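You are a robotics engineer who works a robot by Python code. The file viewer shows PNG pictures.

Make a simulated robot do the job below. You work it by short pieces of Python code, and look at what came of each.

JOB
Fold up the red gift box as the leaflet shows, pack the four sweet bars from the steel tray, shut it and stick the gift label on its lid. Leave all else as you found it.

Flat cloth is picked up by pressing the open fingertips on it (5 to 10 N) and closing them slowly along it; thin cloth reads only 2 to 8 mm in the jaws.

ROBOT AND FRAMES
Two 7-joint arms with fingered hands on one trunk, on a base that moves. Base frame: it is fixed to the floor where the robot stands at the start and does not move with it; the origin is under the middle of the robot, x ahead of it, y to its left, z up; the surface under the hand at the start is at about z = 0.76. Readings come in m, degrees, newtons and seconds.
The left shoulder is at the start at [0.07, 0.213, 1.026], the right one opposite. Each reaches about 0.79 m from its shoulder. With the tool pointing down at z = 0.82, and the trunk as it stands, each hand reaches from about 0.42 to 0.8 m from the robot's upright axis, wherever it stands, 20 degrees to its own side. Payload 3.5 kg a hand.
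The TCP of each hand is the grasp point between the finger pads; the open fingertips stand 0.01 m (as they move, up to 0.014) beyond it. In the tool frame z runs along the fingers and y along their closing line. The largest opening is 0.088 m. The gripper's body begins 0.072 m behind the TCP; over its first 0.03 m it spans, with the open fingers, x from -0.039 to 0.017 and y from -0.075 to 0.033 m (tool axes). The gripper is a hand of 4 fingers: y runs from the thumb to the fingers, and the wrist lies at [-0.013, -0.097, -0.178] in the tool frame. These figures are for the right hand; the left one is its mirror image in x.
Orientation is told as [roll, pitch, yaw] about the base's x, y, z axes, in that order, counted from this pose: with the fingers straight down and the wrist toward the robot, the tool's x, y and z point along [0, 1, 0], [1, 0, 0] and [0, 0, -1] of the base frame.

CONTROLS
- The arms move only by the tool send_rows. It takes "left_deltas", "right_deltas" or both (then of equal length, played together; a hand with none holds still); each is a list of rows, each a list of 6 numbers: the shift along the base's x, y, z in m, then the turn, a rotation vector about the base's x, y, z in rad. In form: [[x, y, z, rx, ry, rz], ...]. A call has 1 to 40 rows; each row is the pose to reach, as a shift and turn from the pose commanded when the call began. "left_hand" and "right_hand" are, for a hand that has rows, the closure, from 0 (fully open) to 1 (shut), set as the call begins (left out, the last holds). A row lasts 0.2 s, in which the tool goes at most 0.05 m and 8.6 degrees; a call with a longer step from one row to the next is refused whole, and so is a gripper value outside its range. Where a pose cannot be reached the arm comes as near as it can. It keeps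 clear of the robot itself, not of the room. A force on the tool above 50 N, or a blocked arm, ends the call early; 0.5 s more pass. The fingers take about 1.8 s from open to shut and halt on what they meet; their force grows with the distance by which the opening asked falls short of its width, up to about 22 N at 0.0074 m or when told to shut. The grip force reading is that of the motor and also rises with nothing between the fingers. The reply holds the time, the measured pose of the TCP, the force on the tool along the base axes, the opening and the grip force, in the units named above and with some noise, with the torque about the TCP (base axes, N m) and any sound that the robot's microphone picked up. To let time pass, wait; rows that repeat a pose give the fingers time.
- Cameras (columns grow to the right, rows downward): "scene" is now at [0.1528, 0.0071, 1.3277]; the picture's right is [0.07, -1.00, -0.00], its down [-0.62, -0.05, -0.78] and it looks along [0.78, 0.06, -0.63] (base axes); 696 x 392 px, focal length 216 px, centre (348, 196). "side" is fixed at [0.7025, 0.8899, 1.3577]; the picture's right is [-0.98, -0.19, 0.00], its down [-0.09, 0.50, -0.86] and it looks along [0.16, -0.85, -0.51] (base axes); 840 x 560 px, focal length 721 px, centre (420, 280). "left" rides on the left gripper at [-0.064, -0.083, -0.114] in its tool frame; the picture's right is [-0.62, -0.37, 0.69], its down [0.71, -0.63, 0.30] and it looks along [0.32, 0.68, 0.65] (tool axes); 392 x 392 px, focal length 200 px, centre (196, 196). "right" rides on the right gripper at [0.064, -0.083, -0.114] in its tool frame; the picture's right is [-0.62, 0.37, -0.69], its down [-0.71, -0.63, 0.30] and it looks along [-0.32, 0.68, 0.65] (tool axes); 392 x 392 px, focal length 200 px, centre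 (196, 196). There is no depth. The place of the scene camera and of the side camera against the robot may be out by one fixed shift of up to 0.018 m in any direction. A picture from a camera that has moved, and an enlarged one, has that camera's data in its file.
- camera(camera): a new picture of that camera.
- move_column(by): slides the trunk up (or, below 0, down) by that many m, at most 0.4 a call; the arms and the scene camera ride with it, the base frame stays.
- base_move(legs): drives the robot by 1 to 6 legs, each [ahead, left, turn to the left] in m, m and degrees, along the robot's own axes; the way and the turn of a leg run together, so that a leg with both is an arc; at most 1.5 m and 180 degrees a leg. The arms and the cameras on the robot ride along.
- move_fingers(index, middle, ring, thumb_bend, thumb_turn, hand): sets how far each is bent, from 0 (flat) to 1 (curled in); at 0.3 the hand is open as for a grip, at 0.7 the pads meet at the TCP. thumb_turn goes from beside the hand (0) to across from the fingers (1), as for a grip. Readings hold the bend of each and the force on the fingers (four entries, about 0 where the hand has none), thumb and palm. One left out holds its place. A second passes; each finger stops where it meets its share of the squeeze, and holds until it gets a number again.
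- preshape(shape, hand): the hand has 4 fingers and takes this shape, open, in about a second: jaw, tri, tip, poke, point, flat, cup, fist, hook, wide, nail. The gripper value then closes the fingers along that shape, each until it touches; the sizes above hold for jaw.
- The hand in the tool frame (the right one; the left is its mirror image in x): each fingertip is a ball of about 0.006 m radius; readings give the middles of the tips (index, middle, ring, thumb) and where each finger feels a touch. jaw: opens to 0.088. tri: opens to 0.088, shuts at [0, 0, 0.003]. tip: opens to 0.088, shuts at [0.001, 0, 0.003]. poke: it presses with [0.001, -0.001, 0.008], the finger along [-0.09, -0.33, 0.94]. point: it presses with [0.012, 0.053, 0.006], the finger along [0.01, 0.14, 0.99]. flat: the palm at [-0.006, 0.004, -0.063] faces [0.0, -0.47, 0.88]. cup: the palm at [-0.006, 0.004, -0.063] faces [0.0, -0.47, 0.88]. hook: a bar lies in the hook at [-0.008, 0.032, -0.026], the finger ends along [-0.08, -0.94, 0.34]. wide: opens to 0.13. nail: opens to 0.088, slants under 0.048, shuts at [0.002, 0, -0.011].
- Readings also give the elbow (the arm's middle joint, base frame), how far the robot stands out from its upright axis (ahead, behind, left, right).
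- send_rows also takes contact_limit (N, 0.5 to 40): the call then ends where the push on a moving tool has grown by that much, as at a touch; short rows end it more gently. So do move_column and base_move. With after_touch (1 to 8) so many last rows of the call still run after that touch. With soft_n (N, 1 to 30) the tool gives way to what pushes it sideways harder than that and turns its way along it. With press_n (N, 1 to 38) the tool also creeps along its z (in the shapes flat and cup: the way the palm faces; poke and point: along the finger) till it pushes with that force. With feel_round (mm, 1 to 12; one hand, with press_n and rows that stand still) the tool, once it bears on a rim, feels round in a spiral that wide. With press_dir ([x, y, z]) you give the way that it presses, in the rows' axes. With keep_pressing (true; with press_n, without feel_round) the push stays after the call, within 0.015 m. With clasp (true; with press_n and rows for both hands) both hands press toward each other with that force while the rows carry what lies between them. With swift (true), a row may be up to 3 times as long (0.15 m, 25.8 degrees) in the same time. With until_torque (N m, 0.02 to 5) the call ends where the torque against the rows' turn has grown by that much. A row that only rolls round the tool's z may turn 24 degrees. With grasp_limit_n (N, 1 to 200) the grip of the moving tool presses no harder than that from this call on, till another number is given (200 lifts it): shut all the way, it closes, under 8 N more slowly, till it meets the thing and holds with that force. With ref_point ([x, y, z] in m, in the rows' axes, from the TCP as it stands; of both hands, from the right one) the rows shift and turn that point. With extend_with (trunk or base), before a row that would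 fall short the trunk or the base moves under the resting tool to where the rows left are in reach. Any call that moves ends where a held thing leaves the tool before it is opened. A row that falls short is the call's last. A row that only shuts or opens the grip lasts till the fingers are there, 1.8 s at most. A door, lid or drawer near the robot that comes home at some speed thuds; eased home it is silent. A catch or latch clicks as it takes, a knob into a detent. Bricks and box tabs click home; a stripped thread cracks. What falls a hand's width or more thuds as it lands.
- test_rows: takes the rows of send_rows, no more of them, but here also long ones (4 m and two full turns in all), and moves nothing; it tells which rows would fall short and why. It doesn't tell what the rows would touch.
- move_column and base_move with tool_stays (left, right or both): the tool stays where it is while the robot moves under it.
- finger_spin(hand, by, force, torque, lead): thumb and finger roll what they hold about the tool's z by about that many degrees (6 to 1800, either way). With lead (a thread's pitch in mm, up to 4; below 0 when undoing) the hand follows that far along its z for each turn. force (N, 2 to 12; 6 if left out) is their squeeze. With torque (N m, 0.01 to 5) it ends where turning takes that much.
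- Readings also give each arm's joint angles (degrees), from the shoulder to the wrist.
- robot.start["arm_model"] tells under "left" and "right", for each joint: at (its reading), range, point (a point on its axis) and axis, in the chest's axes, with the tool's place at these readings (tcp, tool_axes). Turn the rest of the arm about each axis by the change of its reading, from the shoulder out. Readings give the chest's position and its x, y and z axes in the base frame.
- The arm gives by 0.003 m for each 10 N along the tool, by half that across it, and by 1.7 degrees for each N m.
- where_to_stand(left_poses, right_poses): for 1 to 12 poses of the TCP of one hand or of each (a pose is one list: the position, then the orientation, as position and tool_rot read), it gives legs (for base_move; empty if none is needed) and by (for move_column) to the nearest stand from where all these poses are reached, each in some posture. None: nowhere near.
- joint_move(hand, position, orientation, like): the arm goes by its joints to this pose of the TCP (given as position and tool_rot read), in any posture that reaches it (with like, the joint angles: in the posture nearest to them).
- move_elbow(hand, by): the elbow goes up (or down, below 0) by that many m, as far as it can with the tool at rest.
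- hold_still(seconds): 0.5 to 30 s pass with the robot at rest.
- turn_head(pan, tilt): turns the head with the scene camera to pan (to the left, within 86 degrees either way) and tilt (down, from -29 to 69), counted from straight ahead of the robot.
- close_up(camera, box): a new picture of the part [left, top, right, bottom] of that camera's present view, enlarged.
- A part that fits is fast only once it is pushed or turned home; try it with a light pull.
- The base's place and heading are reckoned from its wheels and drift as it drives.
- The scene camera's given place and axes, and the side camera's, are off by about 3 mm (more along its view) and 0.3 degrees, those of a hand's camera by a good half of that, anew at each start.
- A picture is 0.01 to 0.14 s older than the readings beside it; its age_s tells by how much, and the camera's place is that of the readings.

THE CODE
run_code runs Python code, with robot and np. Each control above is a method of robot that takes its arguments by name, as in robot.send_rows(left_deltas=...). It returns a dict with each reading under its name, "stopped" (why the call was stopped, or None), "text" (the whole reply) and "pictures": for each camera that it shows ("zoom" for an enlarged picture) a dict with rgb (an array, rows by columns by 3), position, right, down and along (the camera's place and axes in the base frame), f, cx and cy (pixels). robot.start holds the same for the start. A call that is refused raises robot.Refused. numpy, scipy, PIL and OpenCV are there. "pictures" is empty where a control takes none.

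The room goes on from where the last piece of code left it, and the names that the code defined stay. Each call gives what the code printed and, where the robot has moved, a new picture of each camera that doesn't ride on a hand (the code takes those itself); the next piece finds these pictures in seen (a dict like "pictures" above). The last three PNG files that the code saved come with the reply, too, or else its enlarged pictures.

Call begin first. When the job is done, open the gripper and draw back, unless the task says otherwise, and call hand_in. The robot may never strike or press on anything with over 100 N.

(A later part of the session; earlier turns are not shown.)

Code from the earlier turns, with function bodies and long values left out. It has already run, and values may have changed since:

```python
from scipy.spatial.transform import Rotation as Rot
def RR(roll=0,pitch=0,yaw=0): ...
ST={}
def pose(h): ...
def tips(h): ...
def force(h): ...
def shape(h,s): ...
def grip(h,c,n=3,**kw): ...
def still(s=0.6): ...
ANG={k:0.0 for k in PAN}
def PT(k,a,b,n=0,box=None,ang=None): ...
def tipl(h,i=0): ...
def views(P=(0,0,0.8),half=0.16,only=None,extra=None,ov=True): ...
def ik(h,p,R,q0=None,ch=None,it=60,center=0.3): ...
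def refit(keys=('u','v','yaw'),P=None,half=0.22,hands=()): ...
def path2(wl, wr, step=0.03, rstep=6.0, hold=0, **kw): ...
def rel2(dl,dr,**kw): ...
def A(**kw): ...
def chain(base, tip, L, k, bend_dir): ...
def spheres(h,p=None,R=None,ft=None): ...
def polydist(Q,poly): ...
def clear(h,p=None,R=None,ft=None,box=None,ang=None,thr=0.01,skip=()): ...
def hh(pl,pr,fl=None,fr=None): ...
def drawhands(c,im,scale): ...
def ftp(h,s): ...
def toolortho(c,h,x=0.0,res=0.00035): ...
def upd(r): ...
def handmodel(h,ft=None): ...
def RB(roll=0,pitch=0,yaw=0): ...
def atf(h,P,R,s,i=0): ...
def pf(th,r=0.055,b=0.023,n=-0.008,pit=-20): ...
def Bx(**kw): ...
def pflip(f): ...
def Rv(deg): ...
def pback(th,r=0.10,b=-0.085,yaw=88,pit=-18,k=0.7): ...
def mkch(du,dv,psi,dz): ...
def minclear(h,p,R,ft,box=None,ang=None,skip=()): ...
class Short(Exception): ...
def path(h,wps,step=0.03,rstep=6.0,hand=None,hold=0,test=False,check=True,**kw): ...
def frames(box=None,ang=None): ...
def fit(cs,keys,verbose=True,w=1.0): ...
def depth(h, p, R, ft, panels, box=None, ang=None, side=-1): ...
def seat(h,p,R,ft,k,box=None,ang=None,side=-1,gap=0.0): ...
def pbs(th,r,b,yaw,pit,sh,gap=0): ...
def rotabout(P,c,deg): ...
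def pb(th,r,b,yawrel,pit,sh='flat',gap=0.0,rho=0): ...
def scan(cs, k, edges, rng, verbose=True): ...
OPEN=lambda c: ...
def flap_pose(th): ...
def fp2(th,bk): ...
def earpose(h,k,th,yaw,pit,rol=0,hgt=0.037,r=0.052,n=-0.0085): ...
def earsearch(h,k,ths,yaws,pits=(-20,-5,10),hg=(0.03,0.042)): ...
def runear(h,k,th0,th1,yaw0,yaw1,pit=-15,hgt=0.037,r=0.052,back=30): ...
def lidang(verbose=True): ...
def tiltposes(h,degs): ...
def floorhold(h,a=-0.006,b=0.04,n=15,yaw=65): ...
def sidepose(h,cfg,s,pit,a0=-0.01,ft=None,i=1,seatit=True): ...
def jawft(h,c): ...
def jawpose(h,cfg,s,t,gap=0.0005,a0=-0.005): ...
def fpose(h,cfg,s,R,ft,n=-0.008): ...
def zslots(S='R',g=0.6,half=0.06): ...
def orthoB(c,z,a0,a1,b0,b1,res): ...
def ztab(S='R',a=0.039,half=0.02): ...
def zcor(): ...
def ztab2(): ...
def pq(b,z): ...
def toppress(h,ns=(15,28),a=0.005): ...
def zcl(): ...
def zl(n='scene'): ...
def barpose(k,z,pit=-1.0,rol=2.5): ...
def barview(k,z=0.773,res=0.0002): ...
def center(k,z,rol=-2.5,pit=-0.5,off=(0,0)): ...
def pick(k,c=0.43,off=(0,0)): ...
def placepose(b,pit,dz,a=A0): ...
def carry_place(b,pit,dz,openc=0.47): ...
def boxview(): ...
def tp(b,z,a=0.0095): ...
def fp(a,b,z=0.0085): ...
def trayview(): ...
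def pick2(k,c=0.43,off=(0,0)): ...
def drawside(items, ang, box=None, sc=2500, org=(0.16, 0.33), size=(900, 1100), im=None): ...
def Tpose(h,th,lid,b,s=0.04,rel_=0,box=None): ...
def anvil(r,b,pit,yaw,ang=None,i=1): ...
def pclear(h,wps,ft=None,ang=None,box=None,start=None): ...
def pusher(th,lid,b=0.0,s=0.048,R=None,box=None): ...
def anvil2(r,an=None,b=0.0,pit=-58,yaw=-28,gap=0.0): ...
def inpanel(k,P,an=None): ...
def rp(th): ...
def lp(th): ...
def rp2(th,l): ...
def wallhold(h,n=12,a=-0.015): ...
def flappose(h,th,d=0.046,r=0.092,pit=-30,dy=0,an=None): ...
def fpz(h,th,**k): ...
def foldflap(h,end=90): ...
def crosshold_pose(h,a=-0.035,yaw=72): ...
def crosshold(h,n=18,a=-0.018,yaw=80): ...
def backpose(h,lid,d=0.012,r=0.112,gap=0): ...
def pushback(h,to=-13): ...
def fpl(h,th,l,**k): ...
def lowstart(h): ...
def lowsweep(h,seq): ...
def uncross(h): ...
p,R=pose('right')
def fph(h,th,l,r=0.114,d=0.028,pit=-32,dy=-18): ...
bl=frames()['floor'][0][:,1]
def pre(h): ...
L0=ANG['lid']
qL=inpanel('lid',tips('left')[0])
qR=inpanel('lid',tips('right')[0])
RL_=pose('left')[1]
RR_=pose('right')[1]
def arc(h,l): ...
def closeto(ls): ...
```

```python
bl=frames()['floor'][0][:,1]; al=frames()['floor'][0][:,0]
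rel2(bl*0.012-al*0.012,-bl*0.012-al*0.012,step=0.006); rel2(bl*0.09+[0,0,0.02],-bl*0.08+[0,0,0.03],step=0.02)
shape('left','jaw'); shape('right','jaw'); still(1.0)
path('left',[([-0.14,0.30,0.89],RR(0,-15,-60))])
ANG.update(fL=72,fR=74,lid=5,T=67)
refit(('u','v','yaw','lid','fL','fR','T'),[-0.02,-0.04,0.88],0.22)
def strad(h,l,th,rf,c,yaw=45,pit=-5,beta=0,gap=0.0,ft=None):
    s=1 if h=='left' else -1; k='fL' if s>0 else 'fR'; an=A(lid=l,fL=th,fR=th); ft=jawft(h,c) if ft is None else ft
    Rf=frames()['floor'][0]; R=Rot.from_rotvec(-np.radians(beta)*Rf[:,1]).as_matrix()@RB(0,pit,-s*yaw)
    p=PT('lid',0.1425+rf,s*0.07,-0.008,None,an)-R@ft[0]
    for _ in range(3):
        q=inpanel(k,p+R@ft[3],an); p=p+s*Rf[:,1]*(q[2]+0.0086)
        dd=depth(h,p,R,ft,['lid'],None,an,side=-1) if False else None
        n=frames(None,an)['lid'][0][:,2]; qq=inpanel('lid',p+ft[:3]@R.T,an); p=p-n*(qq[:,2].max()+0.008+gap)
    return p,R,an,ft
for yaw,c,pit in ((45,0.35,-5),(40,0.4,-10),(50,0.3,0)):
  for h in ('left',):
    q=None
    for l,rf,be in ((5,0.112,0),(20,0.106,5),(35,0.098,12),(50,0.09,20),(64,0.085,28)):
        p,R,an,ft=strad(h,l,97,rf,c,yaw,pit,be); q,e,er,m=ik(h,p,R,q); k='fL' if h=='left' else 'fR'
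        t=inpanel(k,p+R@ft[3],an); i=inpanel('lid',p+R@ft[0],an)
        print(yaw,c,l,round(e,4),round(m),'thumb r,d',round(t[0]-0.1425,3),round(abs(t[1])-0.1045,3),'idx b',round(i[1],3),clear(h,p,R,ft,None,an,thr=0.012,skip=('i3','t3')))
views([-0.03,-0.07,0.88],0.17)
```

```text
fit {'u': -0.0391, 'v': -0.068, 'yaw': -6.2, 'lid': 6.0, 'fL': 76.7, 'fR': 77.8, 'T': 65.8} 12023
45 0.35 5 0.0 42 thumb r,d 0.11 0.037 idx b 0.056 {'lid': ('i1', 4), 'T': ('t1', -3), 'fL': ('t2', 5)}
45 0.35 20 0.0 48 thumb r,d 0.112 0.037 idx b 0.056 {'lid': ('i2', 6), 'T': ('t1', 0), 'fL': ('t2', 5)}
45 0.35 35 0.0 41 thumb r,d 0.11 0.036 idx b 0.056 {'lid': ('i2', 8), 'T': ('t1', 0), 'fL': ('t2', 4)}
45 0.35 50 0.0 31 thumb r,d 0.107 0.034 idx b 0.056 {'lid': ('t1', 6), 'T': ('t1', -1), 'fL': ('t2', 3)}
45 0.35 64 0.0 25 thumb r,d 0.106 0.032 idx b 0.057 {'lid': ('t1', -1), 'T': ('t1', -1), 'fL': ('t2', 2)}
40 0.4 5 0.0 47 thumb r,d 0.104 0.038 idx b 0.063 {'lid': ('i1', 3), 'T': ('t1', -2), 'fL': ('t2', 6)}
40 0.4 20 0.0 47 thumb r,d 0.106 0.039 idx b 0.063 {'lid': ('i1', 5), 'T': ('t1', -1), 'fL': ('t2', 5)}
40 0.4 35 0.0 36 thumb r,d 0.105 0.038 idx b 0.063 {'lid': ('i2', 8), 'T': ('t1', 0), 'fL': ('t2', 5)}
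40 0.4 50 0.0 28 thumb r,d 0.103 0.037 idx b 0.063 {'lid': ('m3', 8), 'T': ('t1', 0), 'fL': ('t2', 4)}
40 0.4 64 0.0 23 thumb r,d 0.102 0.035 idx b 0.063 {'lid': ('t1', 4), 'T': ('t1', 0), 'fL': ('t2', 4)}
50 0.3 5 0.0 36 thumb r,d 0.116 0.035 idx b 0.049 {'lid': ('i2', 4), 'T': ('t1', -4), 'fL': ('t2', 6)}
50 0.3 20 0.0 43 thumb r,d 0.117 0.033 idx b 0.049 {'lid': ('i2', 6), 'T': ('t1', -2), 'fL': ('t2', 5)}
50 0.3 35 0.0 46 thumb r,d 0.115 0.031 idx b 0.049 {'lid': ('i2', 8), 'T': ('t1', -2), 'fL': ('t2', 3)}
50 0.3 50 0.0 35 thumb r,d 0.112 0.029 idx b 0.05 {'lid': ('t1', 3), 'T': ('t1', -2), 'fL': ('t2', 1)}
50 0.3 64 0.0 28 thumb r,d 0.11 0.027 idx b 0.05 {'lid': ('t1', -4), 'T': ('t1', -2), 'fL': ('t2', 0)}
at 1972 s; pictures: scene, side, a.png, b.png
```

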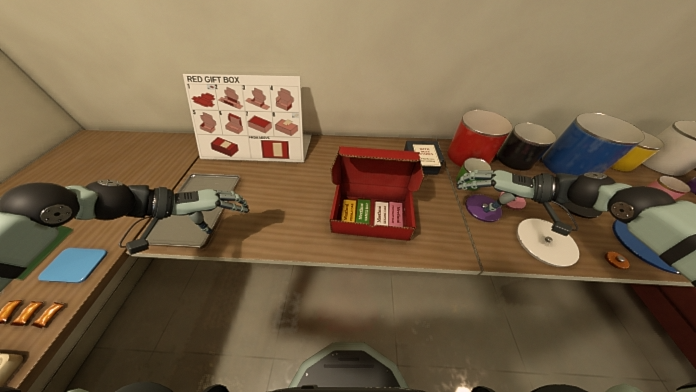

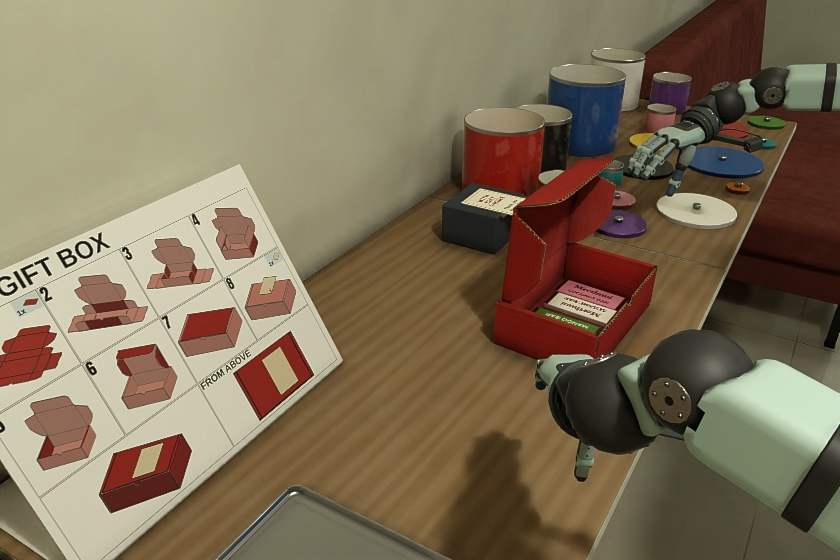

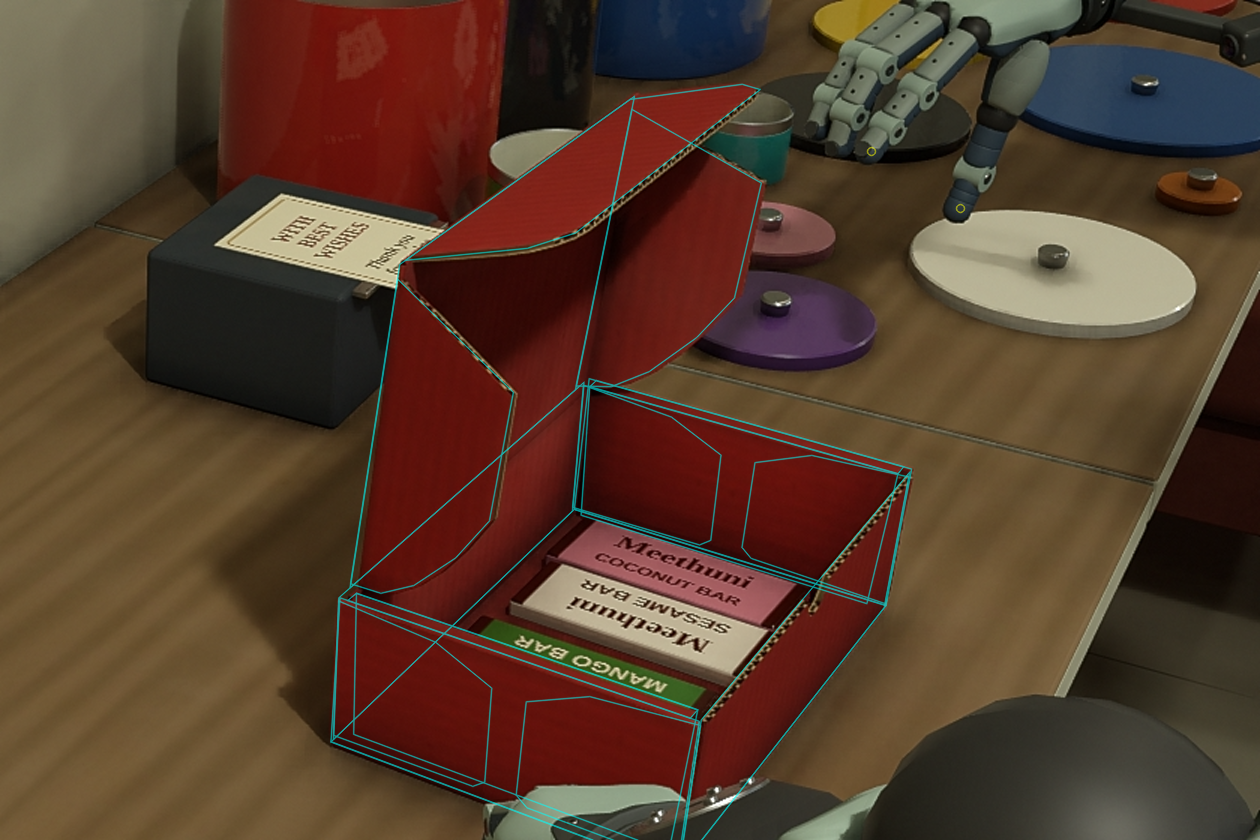

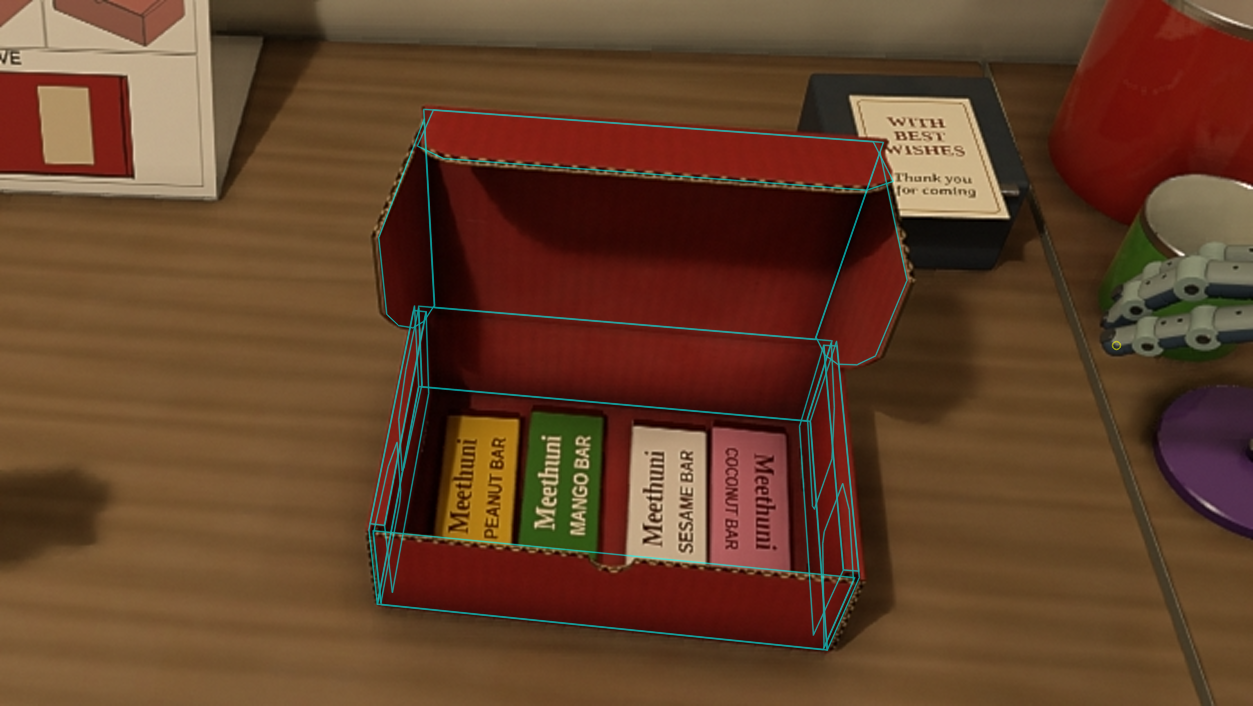

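```python
for yaw,c,pit in ((45,0.35,-18),(45,0.35,-26),(52,0.25,-22),(50,0.4,-20)):
  for h in ('left',):
    q=None
    for l,rf,be in ((6,0.126,0),(20,0.117,4),(35,0.106,10),(50,0.097,18),(64,0.092,26)):
        p,R,an,ft=strad(h,l,97,rf,c,yaw,pit,be); q,e,er,m=ik(h,p,R,q); k='fL' if h=='left' else 'fR'
        t=inpanel(k,p+R@ft[3],an); i=inpanel('lid',p+R@ft[0],an)
        print(yaw,c,pit,l,round(e,4),round(m),'thumb r,d',round(t[0]-0.1425,3),round(abs(t[1])-0.1045,3),'idx b',round(i[1],3),clear(h,p,R,ft,None,an,thr=0.014,skip=('i3','t3')))
```

```text
45 0.35 -18 6 0.0 53 thumb r,d 0.109 0.036 idx b 0.058 {'lid': ('i2', 1), 'T': ('i2', 2), 'fL': ('t2', 8)}
45 0.35 -18 20 0.0 44 thumb r,d 0.108 0.039 idx b 0.058 {'lid': ('i2', 5), 'T': ('t1', 4), 'fL': ('t2', 7)}
45 0.35 -18 35 0.0 34 thumb r,d 0.104 0.039 idx b 0.058 {'lid': ('i2', 7), 'T': ('t1', 4), 'fL': ('t2', 7)}
45 0.35 -18 50 0.0 28 thumb r,d 0.101 0.039 idx b 0.058 {'lid': ('i2', 8), 'T': ('t1', 4), 'fL': ('t2', 7)}
45 0.35 -18 64 0.0 25 thumb r,d 0.101 0.039 idx b 0.058 {'SL': ('t2', 11), 'PL': ('t2', 10), 'IL': ('t2', 13), 'lid': ('m3', 8), 'T': ('t1', 4), 'fL': ('t2', 7)}
45 0.35 -26 6 0.0 50 thumb r,d 0.1 0.034 idx b 0.061 {'lid': ('i2', 0), 'T': ('i2', 0), 'fL': ('t2', 9)}
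45 0.35 -26 20 0.0 40 thumb r,d 0.098 0.038 idx b 0.06 {'lid': ('i2', 2), 'T': ('i2', 3), 'fL': ('t2', 9)}
45 0.35 -26 35 0.0 32 thumb r,d 0.095 0.041 idx b 0.06 {'lid': ('i1', 3), 'T': ('i1', 3), 'fL': ('t2', 9)}
45 0.35 -26 50 0.0 28 thumb r,d 0.092 0.042 idx b 0.06 {'lid': ('i1', 4), 'T': ('i1', 4), 'fL': ('t2', 8)}
45 0.35 -26 64 0.0 28 thumb r,d 0.092 0.042 idx b 0.06 {'eFL': ('t2', 8), 'SL': ('t2', 2), 'PL': ('t2', 1), 'IL': ('t2', 6), 'lid': ('i1', 7), 'T': ('i1', 7), 'fL': ('t2', 8)}
52 0.25 -22 6 0.0 54 thumb r,d 0.101 0.034 idx b 0.049 {'lid': ('i2', -1), 'T': ('i2', 0), 'fL': ('t2', 8)}
52 0.25 -22 20 0.0 46 thumb r,d 0.1 0.038 idx b 0.048 {'lid': ('i2', 2), 'T': ('i2', 3), 'fL': ('t2', 8)}
52 0.25 -22 35 0.0 37 thumb r,d 0.096 0.04 idx b 0.048 {'lid': ('i1', 4), 'T': ('t1', 4), 'fL': ('t2', 7)}
52 0.25 -22 50 0.0 31 thumb r,d 0.093 0.041 idx b 0.048 {'lid': ('i1', 6), 'T': ('t1', 4), 'fL': ('t2', 7)}
52 0.25 -22 64 0.0 29 thumb r,d 0.093 0.041 idx b 0.048 {'eFL': ('t2', 13), 'SL': ('t2', 7), 'PL': ('t2', 6), 'IL': ('t2', 9), 'lid': ('t1', 5), 'T': ('t1', 4), 'fL': ('t1', 6)}
50 0.4 -20 6 0.0 53 thumb r,d 0.107 0.029 idx b 0.059 {'lid': ('i2', 2), 'T': ('i2', 2), 'fL': ('t2', 9)}
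50 0.4 -20 20 0.0 47 thumb r,d 0.105 0.031 idx b 0.059 {'lid': ('i2', 5), 'T': ('i2', 6), 'fL': ('t2', 9)}
50 0.4 -20 35 0.0 37 thumb r,d 0.1 0.033 idx b 0.059 {'lid': ('i2', 6), 'T': ('i1', 8), 'fL': ('t2', 8)}
50 0.4 -20 50 0.0 30 thumb r,d 0.097 0.033 idx b 0.059 {'lid': ('i2', 8), 'T': ('t1', 8), 'fL': ('t2', 8)}
50 0.4 -20 64 0.0 27 thumb r,d 0.096 0.033 idx b 0.059 {'SL': ('t2', 13), 'PL': ('t2', 12), 'lid': ('t1', 7), 'T': ('t1', 8), 'fL': ('t2', 8)}
at 1972 s; pictures: none, as the robot has not moved
```

```python
grip('left',0.4,5,grasp_limit_n=200); grip('right',0.4,5,grasp_limit_n=200)
FJ={h:np.array(ST[h+'_fingertips']) for h in ('left','right')}; print(FJ['left'].round(4).tolist(),FJ['right'].round(4).tolist())
def sp(h,l,th,rf,be,gap=0): return strad(h,l,th,rf,0.4,50,-20,be,gap,FJ[h])[:2]
L0=ANG['lid']; W={}
for h in ('left','right'):
    s=1 if h=='left' else -1; p,R=sp(h,L0,62,0.128,0,0.008)
    W[h]=[(p+s*bl*0.10+[-0.02,0,0.05],R),(p+s*bl*0.01+[0,0,0.05],R),(p,R)]
    print(h,pclear(h,W[h]),ik(h,*W[h][1])[1:])
print(hh(sp('left',L0,97,0.128,0),sp('right',L0,97,0.128,0)))
path2(W['left'],W['right'],step=0.02)
for th in (80,90,97):
    path2([sp('left',L0,th,0.128,0,0.003)],[sp('right',L0,th,0.128,0,0.003)],step=0.003,hold=2)
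    print(th,force('left').round(1),ST['left_finger forces'],force('right').round(1),ST['right_finger forces'])
ANG['fL']=95; ANG['fR']=95
views([-0.01,-0.07,0.9],0.14)
```

```text
[[-0.0049, 0.0321, 0.0033], [0.0091, 0.0328, 0.0026], [0.0228, 0.0333, 0.0003], [0.0004, -0.0326, 0.003]] [[0.0054, 0.0323, 0.0034], [-0.0092, 0.0325, 0.0037], [-0.0228, 0.0331, 0.0004], [-0.0001, -0.0315, 0.0032]]
left {'lid': ('i3', 8), 'T': ('i3', 10), 'fL': ('t3', 7)} (np.float64(1.1443916996305594e-16), np.float64(2.9302917085647005e-14), np.float64(51.52671815582269))
right {'lid': ('i3', 8), 'T': ('i3', 10), 'fR': ('t3', 7)} (np.float64(2.6948023297739525e-16), np.float64(2.3432920443093107e-14), np.float64(46.35415111909755))
('i2', 'i2', 102)
80 [-0.8 -0.5 -0.1] [0.1, 0.1, 0.0, 0.0, 0.1, 0.0] [ 0.6 -0.1  0.6] [0.0, 0.0, 0.0, 0.0, 0.8, 0.0]
90 [-0.  1.  0.] [0.1, 0.0, 0.0, 0.1, 0.9, 0.0] [-0.2 -1.4 -0.7] [0.0, 0.1, 0.0, 0.0, 1.3, 0.0]
97 [-0.   1.  -0.4] [0.0, 0.1, 0.0, 0.1, 1.4, 0.0] [ 0.6 -2.1 -0.7] [0.0, 0.0, 0.0, 0.1, 1.7, 0.1]
at 1987 s; pictures: scene, side, a.png, b.png
```

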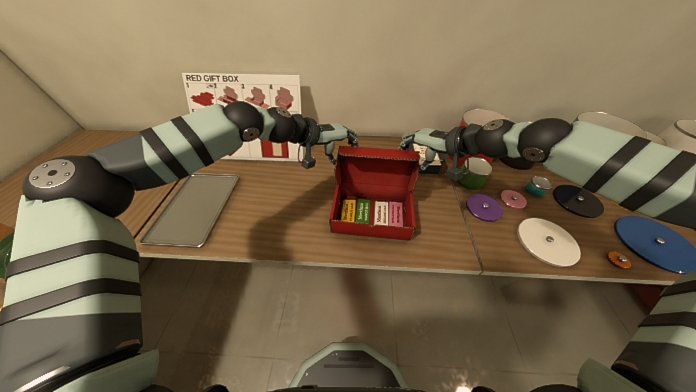

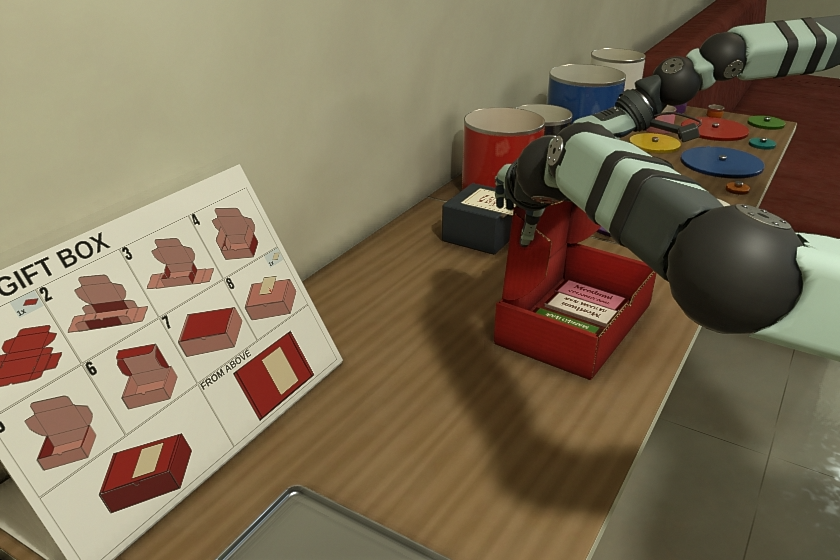

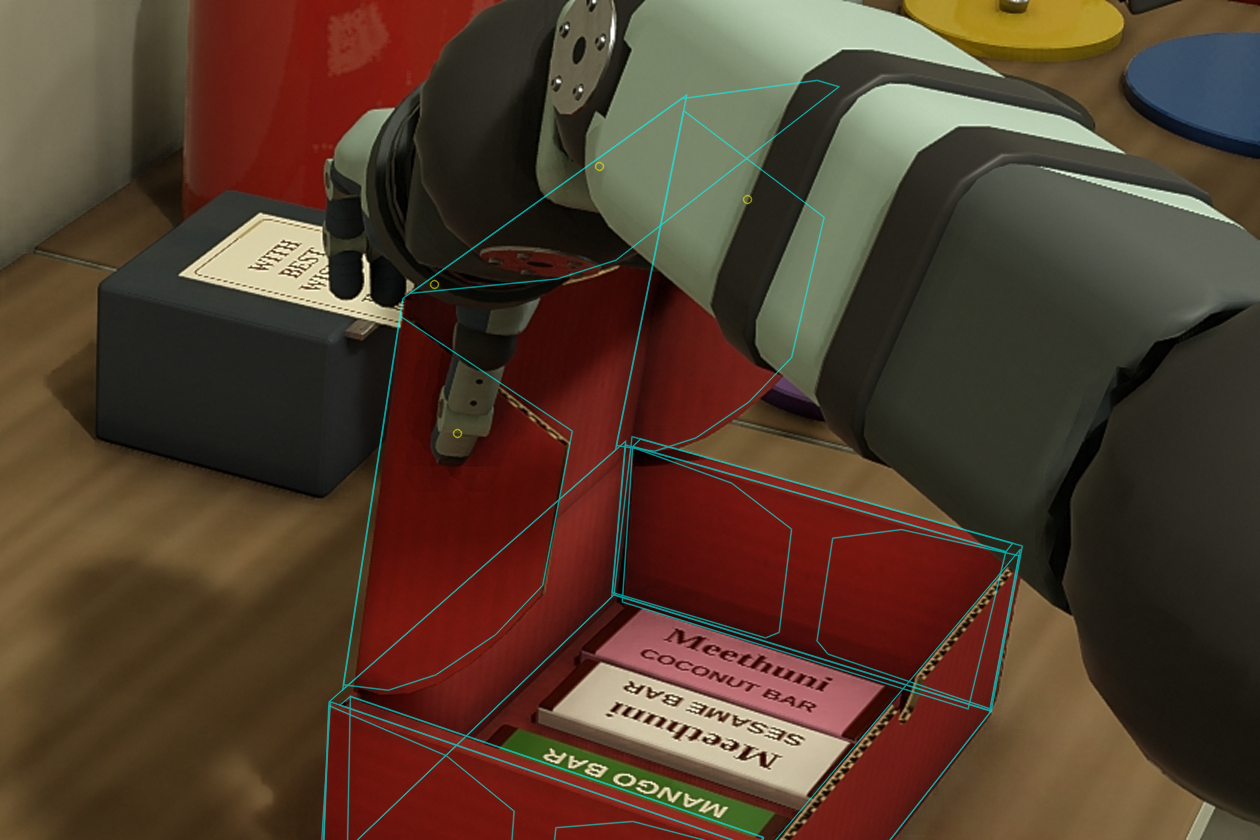

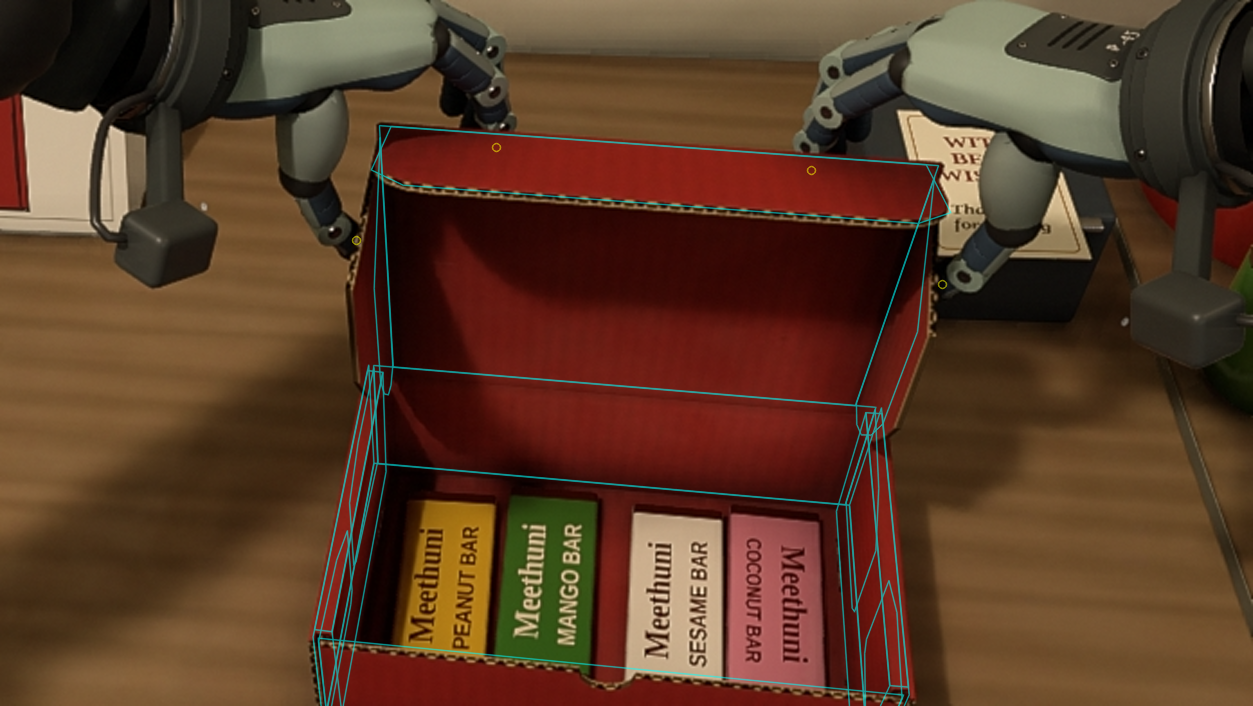

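```python
def sp2(h,l,rf,be,ex,gap=0):
    s=1 if h=='left' else -1; p,R=sp(h,l,97,rf,be,gap); return (p-s*bl*ex,R)
for ex in (0.002,0.0045):
    path2([sp2('left',L0,0.128,0,ex,0.001)],[sp2('right',L0,0.128,0,ex,0.001)],step=0.002,hold=2)
    print(ex,force('left').round(1),ST['left_finger forces'],force('right').round(1),ST['right_finger forces'])
views([-0.01,-0.07,0.9],0.14)
```

```text
0.002 [ 0.5  1.6 -0.5] [0.0, 0.1, 0.1, 0.0, 1.8, 0.0] [-0.2 -2.6 -0.6] [0.0, 0.1, 0.0, 0.0, 1.9, 0.1]
0.0045 [ 0.8  2.9 -1.2] [0.0, 0.0, 0.1, 0.0, 2.2, 0.0] [-0.  -2.5  0.3] [0.0, 0.0, 0.0, 0.1, 2.4, 0.0]
at 1989 s; pictures: scene, side, a.png, b.png
```

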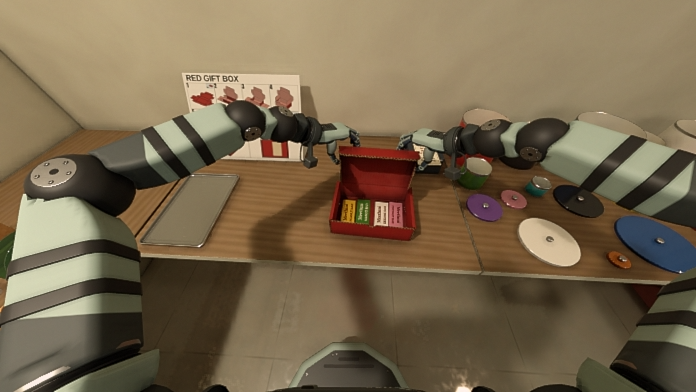

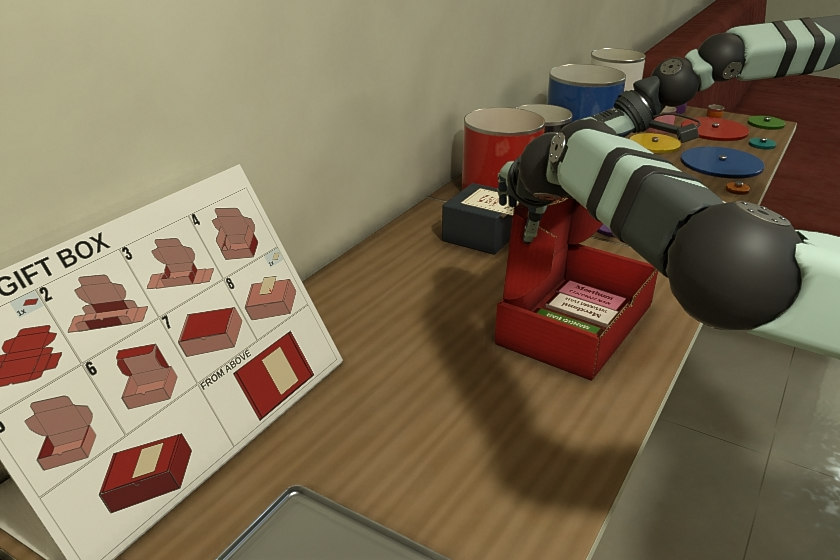

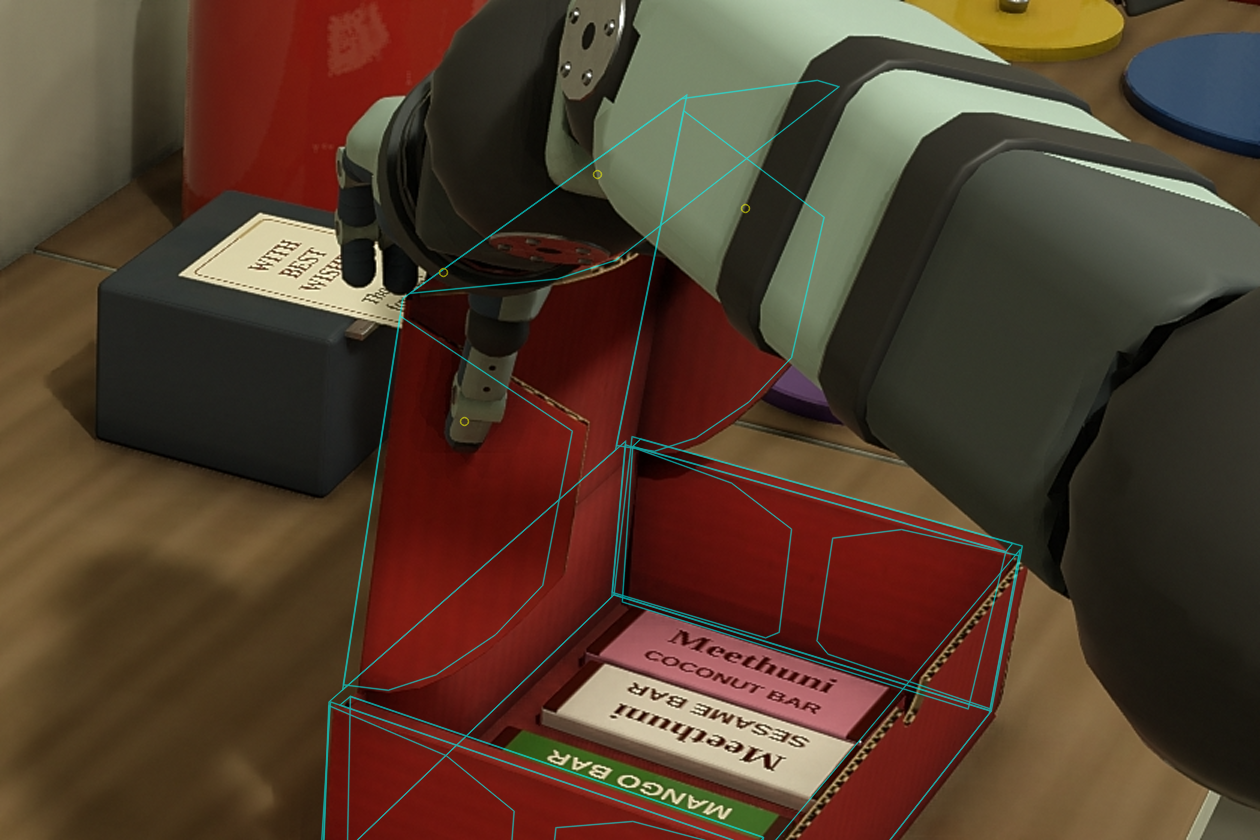

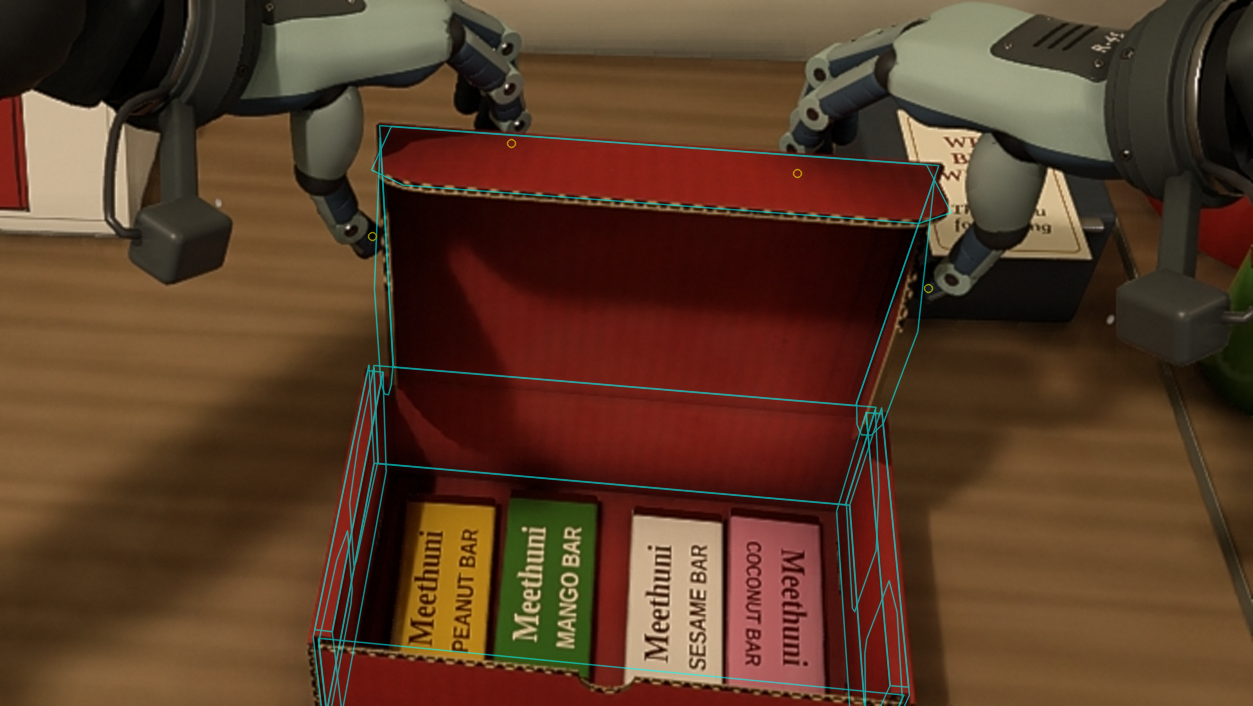

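```python
def sq(h,l): return sp2(h,l,np.interp(l,[L0,20,35,50,64],[0.128,0.117,0.106,0.099,0.096]),np.interp(l,[L0,20,35,50,64],[0,4,10,18,26]),0.004)
def closeto(ls):
    for a_,b_ in ls:
        seq=np.linspace(a_,b_,max(2,int(abs(b_-a_)/2)+1))[1:]
        path2([sq('left',l) for l in seq],[sq('right',l) for l in seq],step=0.005,hold=1)
        print(round(b_),force('left').round(1),ST['left_finger forces'],force('right').round(1),ST['right_finger forces'])
closeto([(L0,14),(14,22),(22,30)])
ANG.update(lid=29,fL=97,fR=97)
views([-0.03,-0.07,0.88],0.14)
```

```text
14 [0.4 1.2 1.6] [0.0, 0.0, 0.1, 0.0, 1.4, 0.0] [ 0.7 -0.7  0.7] [0.1, 0.0, 0.1, 0.1, 1.5, 0.0]
22 [0.8 0.9 2. ] [1.4, 0.0, 0.0, 0.1, 1.4, 0.1] [-1.3 -2.5  0.5] [0.0, 0.0, 0.0, 0.0, 1.9, 0.0]
30 [1.8 1.7 3.1] [1.3, 0.1, 0.1, 0.0, 1.5, 0.0] [-0.3 -1.5  0.9] [0.4, 0.0, 0.0, 0.0, 1.5, 0.1]
at 1995 s; pictures: scene, side, a.png, b.png
```

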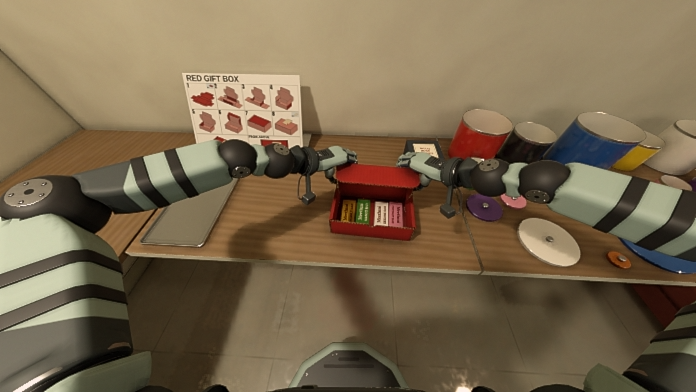

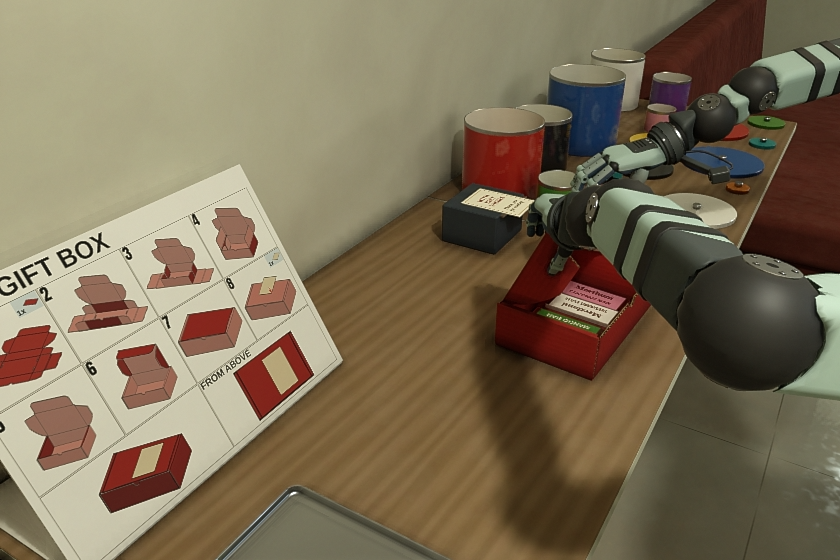

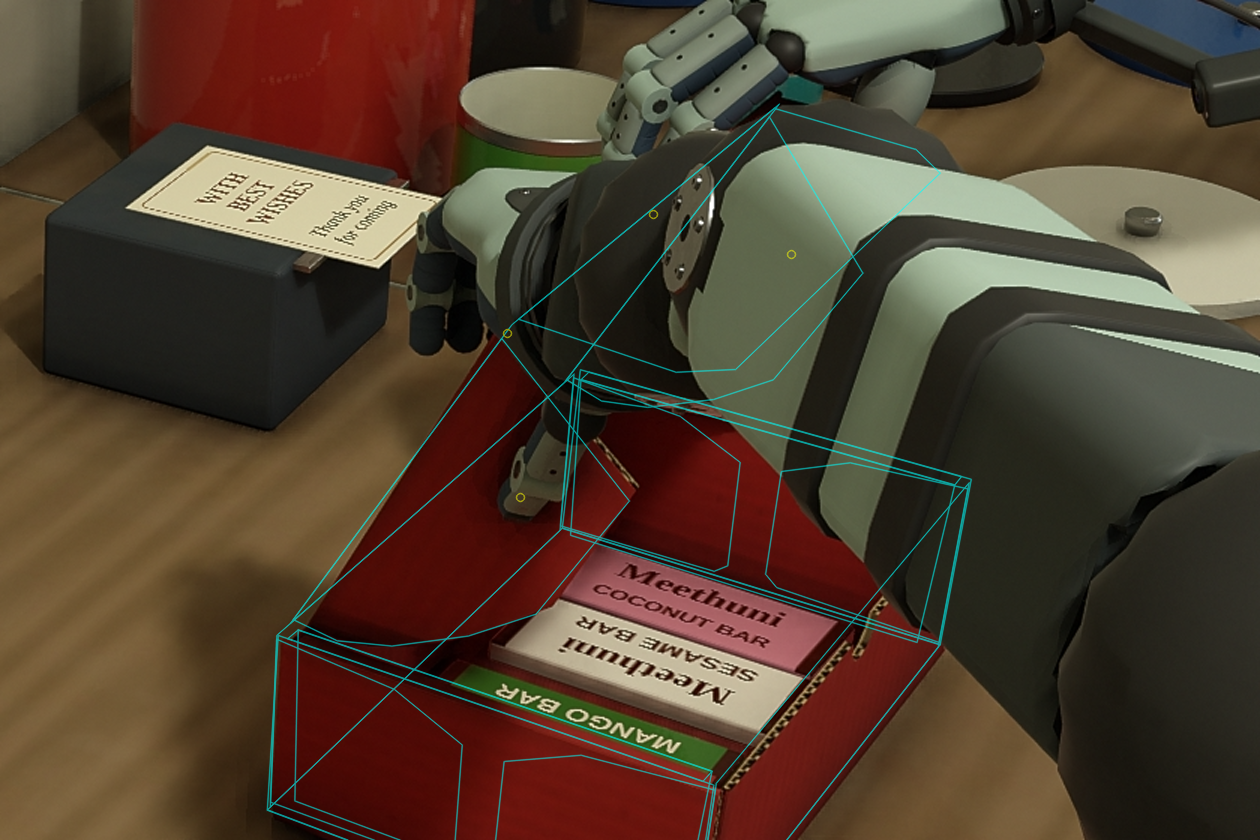

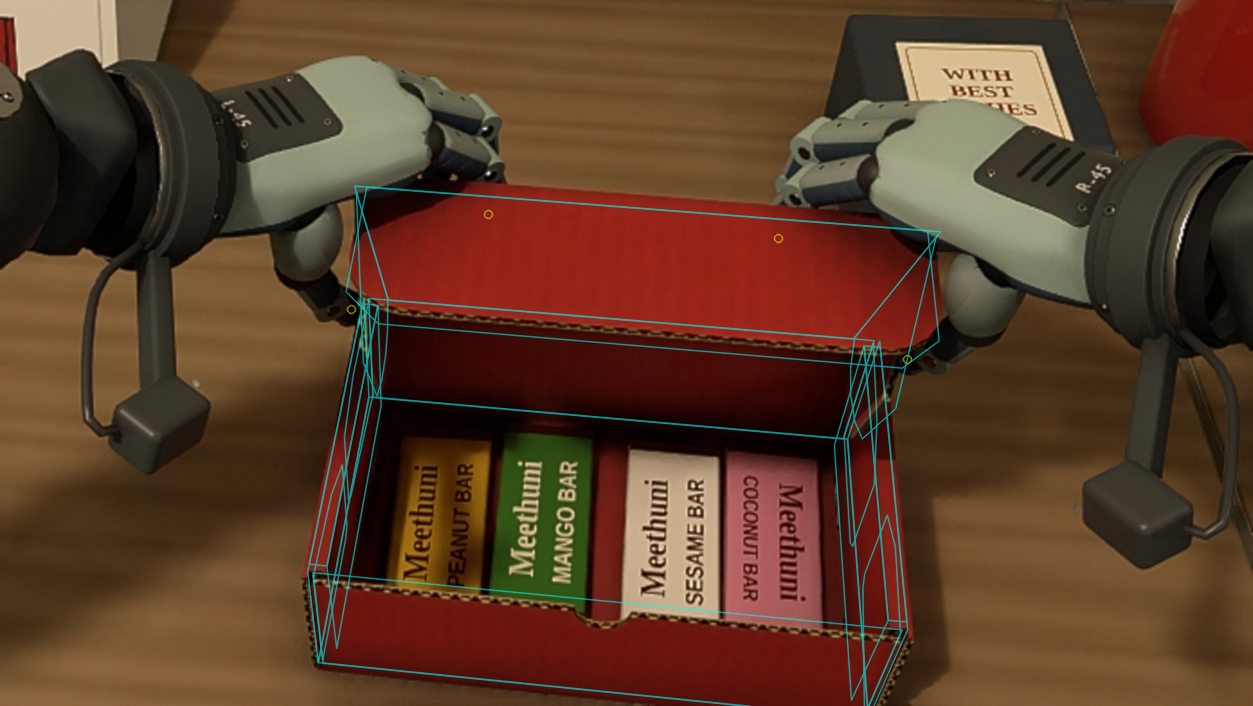

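```python
closeto([(30,38),(38,46)])
if max(ST['left_finger forces'][:3]+ST['right_finger forces'][:3])<3.5:
    closeto([(46,56),(56,66)])
    ANG.update(lid=63)
else: ANG.update(lid=44)
views([-0.06,-0.07,0.85],0.14,extra=['left','right'])
```

```text
38 [0.7 2.7 1.2] [1.6, 0.0, 0.0, 0.0, 1.5, 0.1] [-1.  -1.2  1.3] [0.5, 0.0, 0.1, 0.0, 1.6, 0.0]
46 [-0.2  1.8  0.8] [0.5, 0.0, 0.0, 0.0, 1.4, 0.0] [-0.2 -1.3  2. ] [1.9, 0.1, 0.0, 0.0, 1.4, 0.0]
56 [-0.3  1.   1.5] [0.6, 0.0, 0.0, 0.0, 1.4, 0.1] [-0.2 -1.7  1.4] [1.2, 0.0, 0.1, 0.1, 1.4, 0.0]
66 [0.8 0.5 1.5] [2.2, 0.1, 0.0, 0.1, 1.1, 0.1] [ 0.5 -0.7  0.7] [1.3, 0.0, 0.1, 0.1, 1.3, 0.1]
at 2000 s; pictures: scene, side, a.png, b.png, c.png
```

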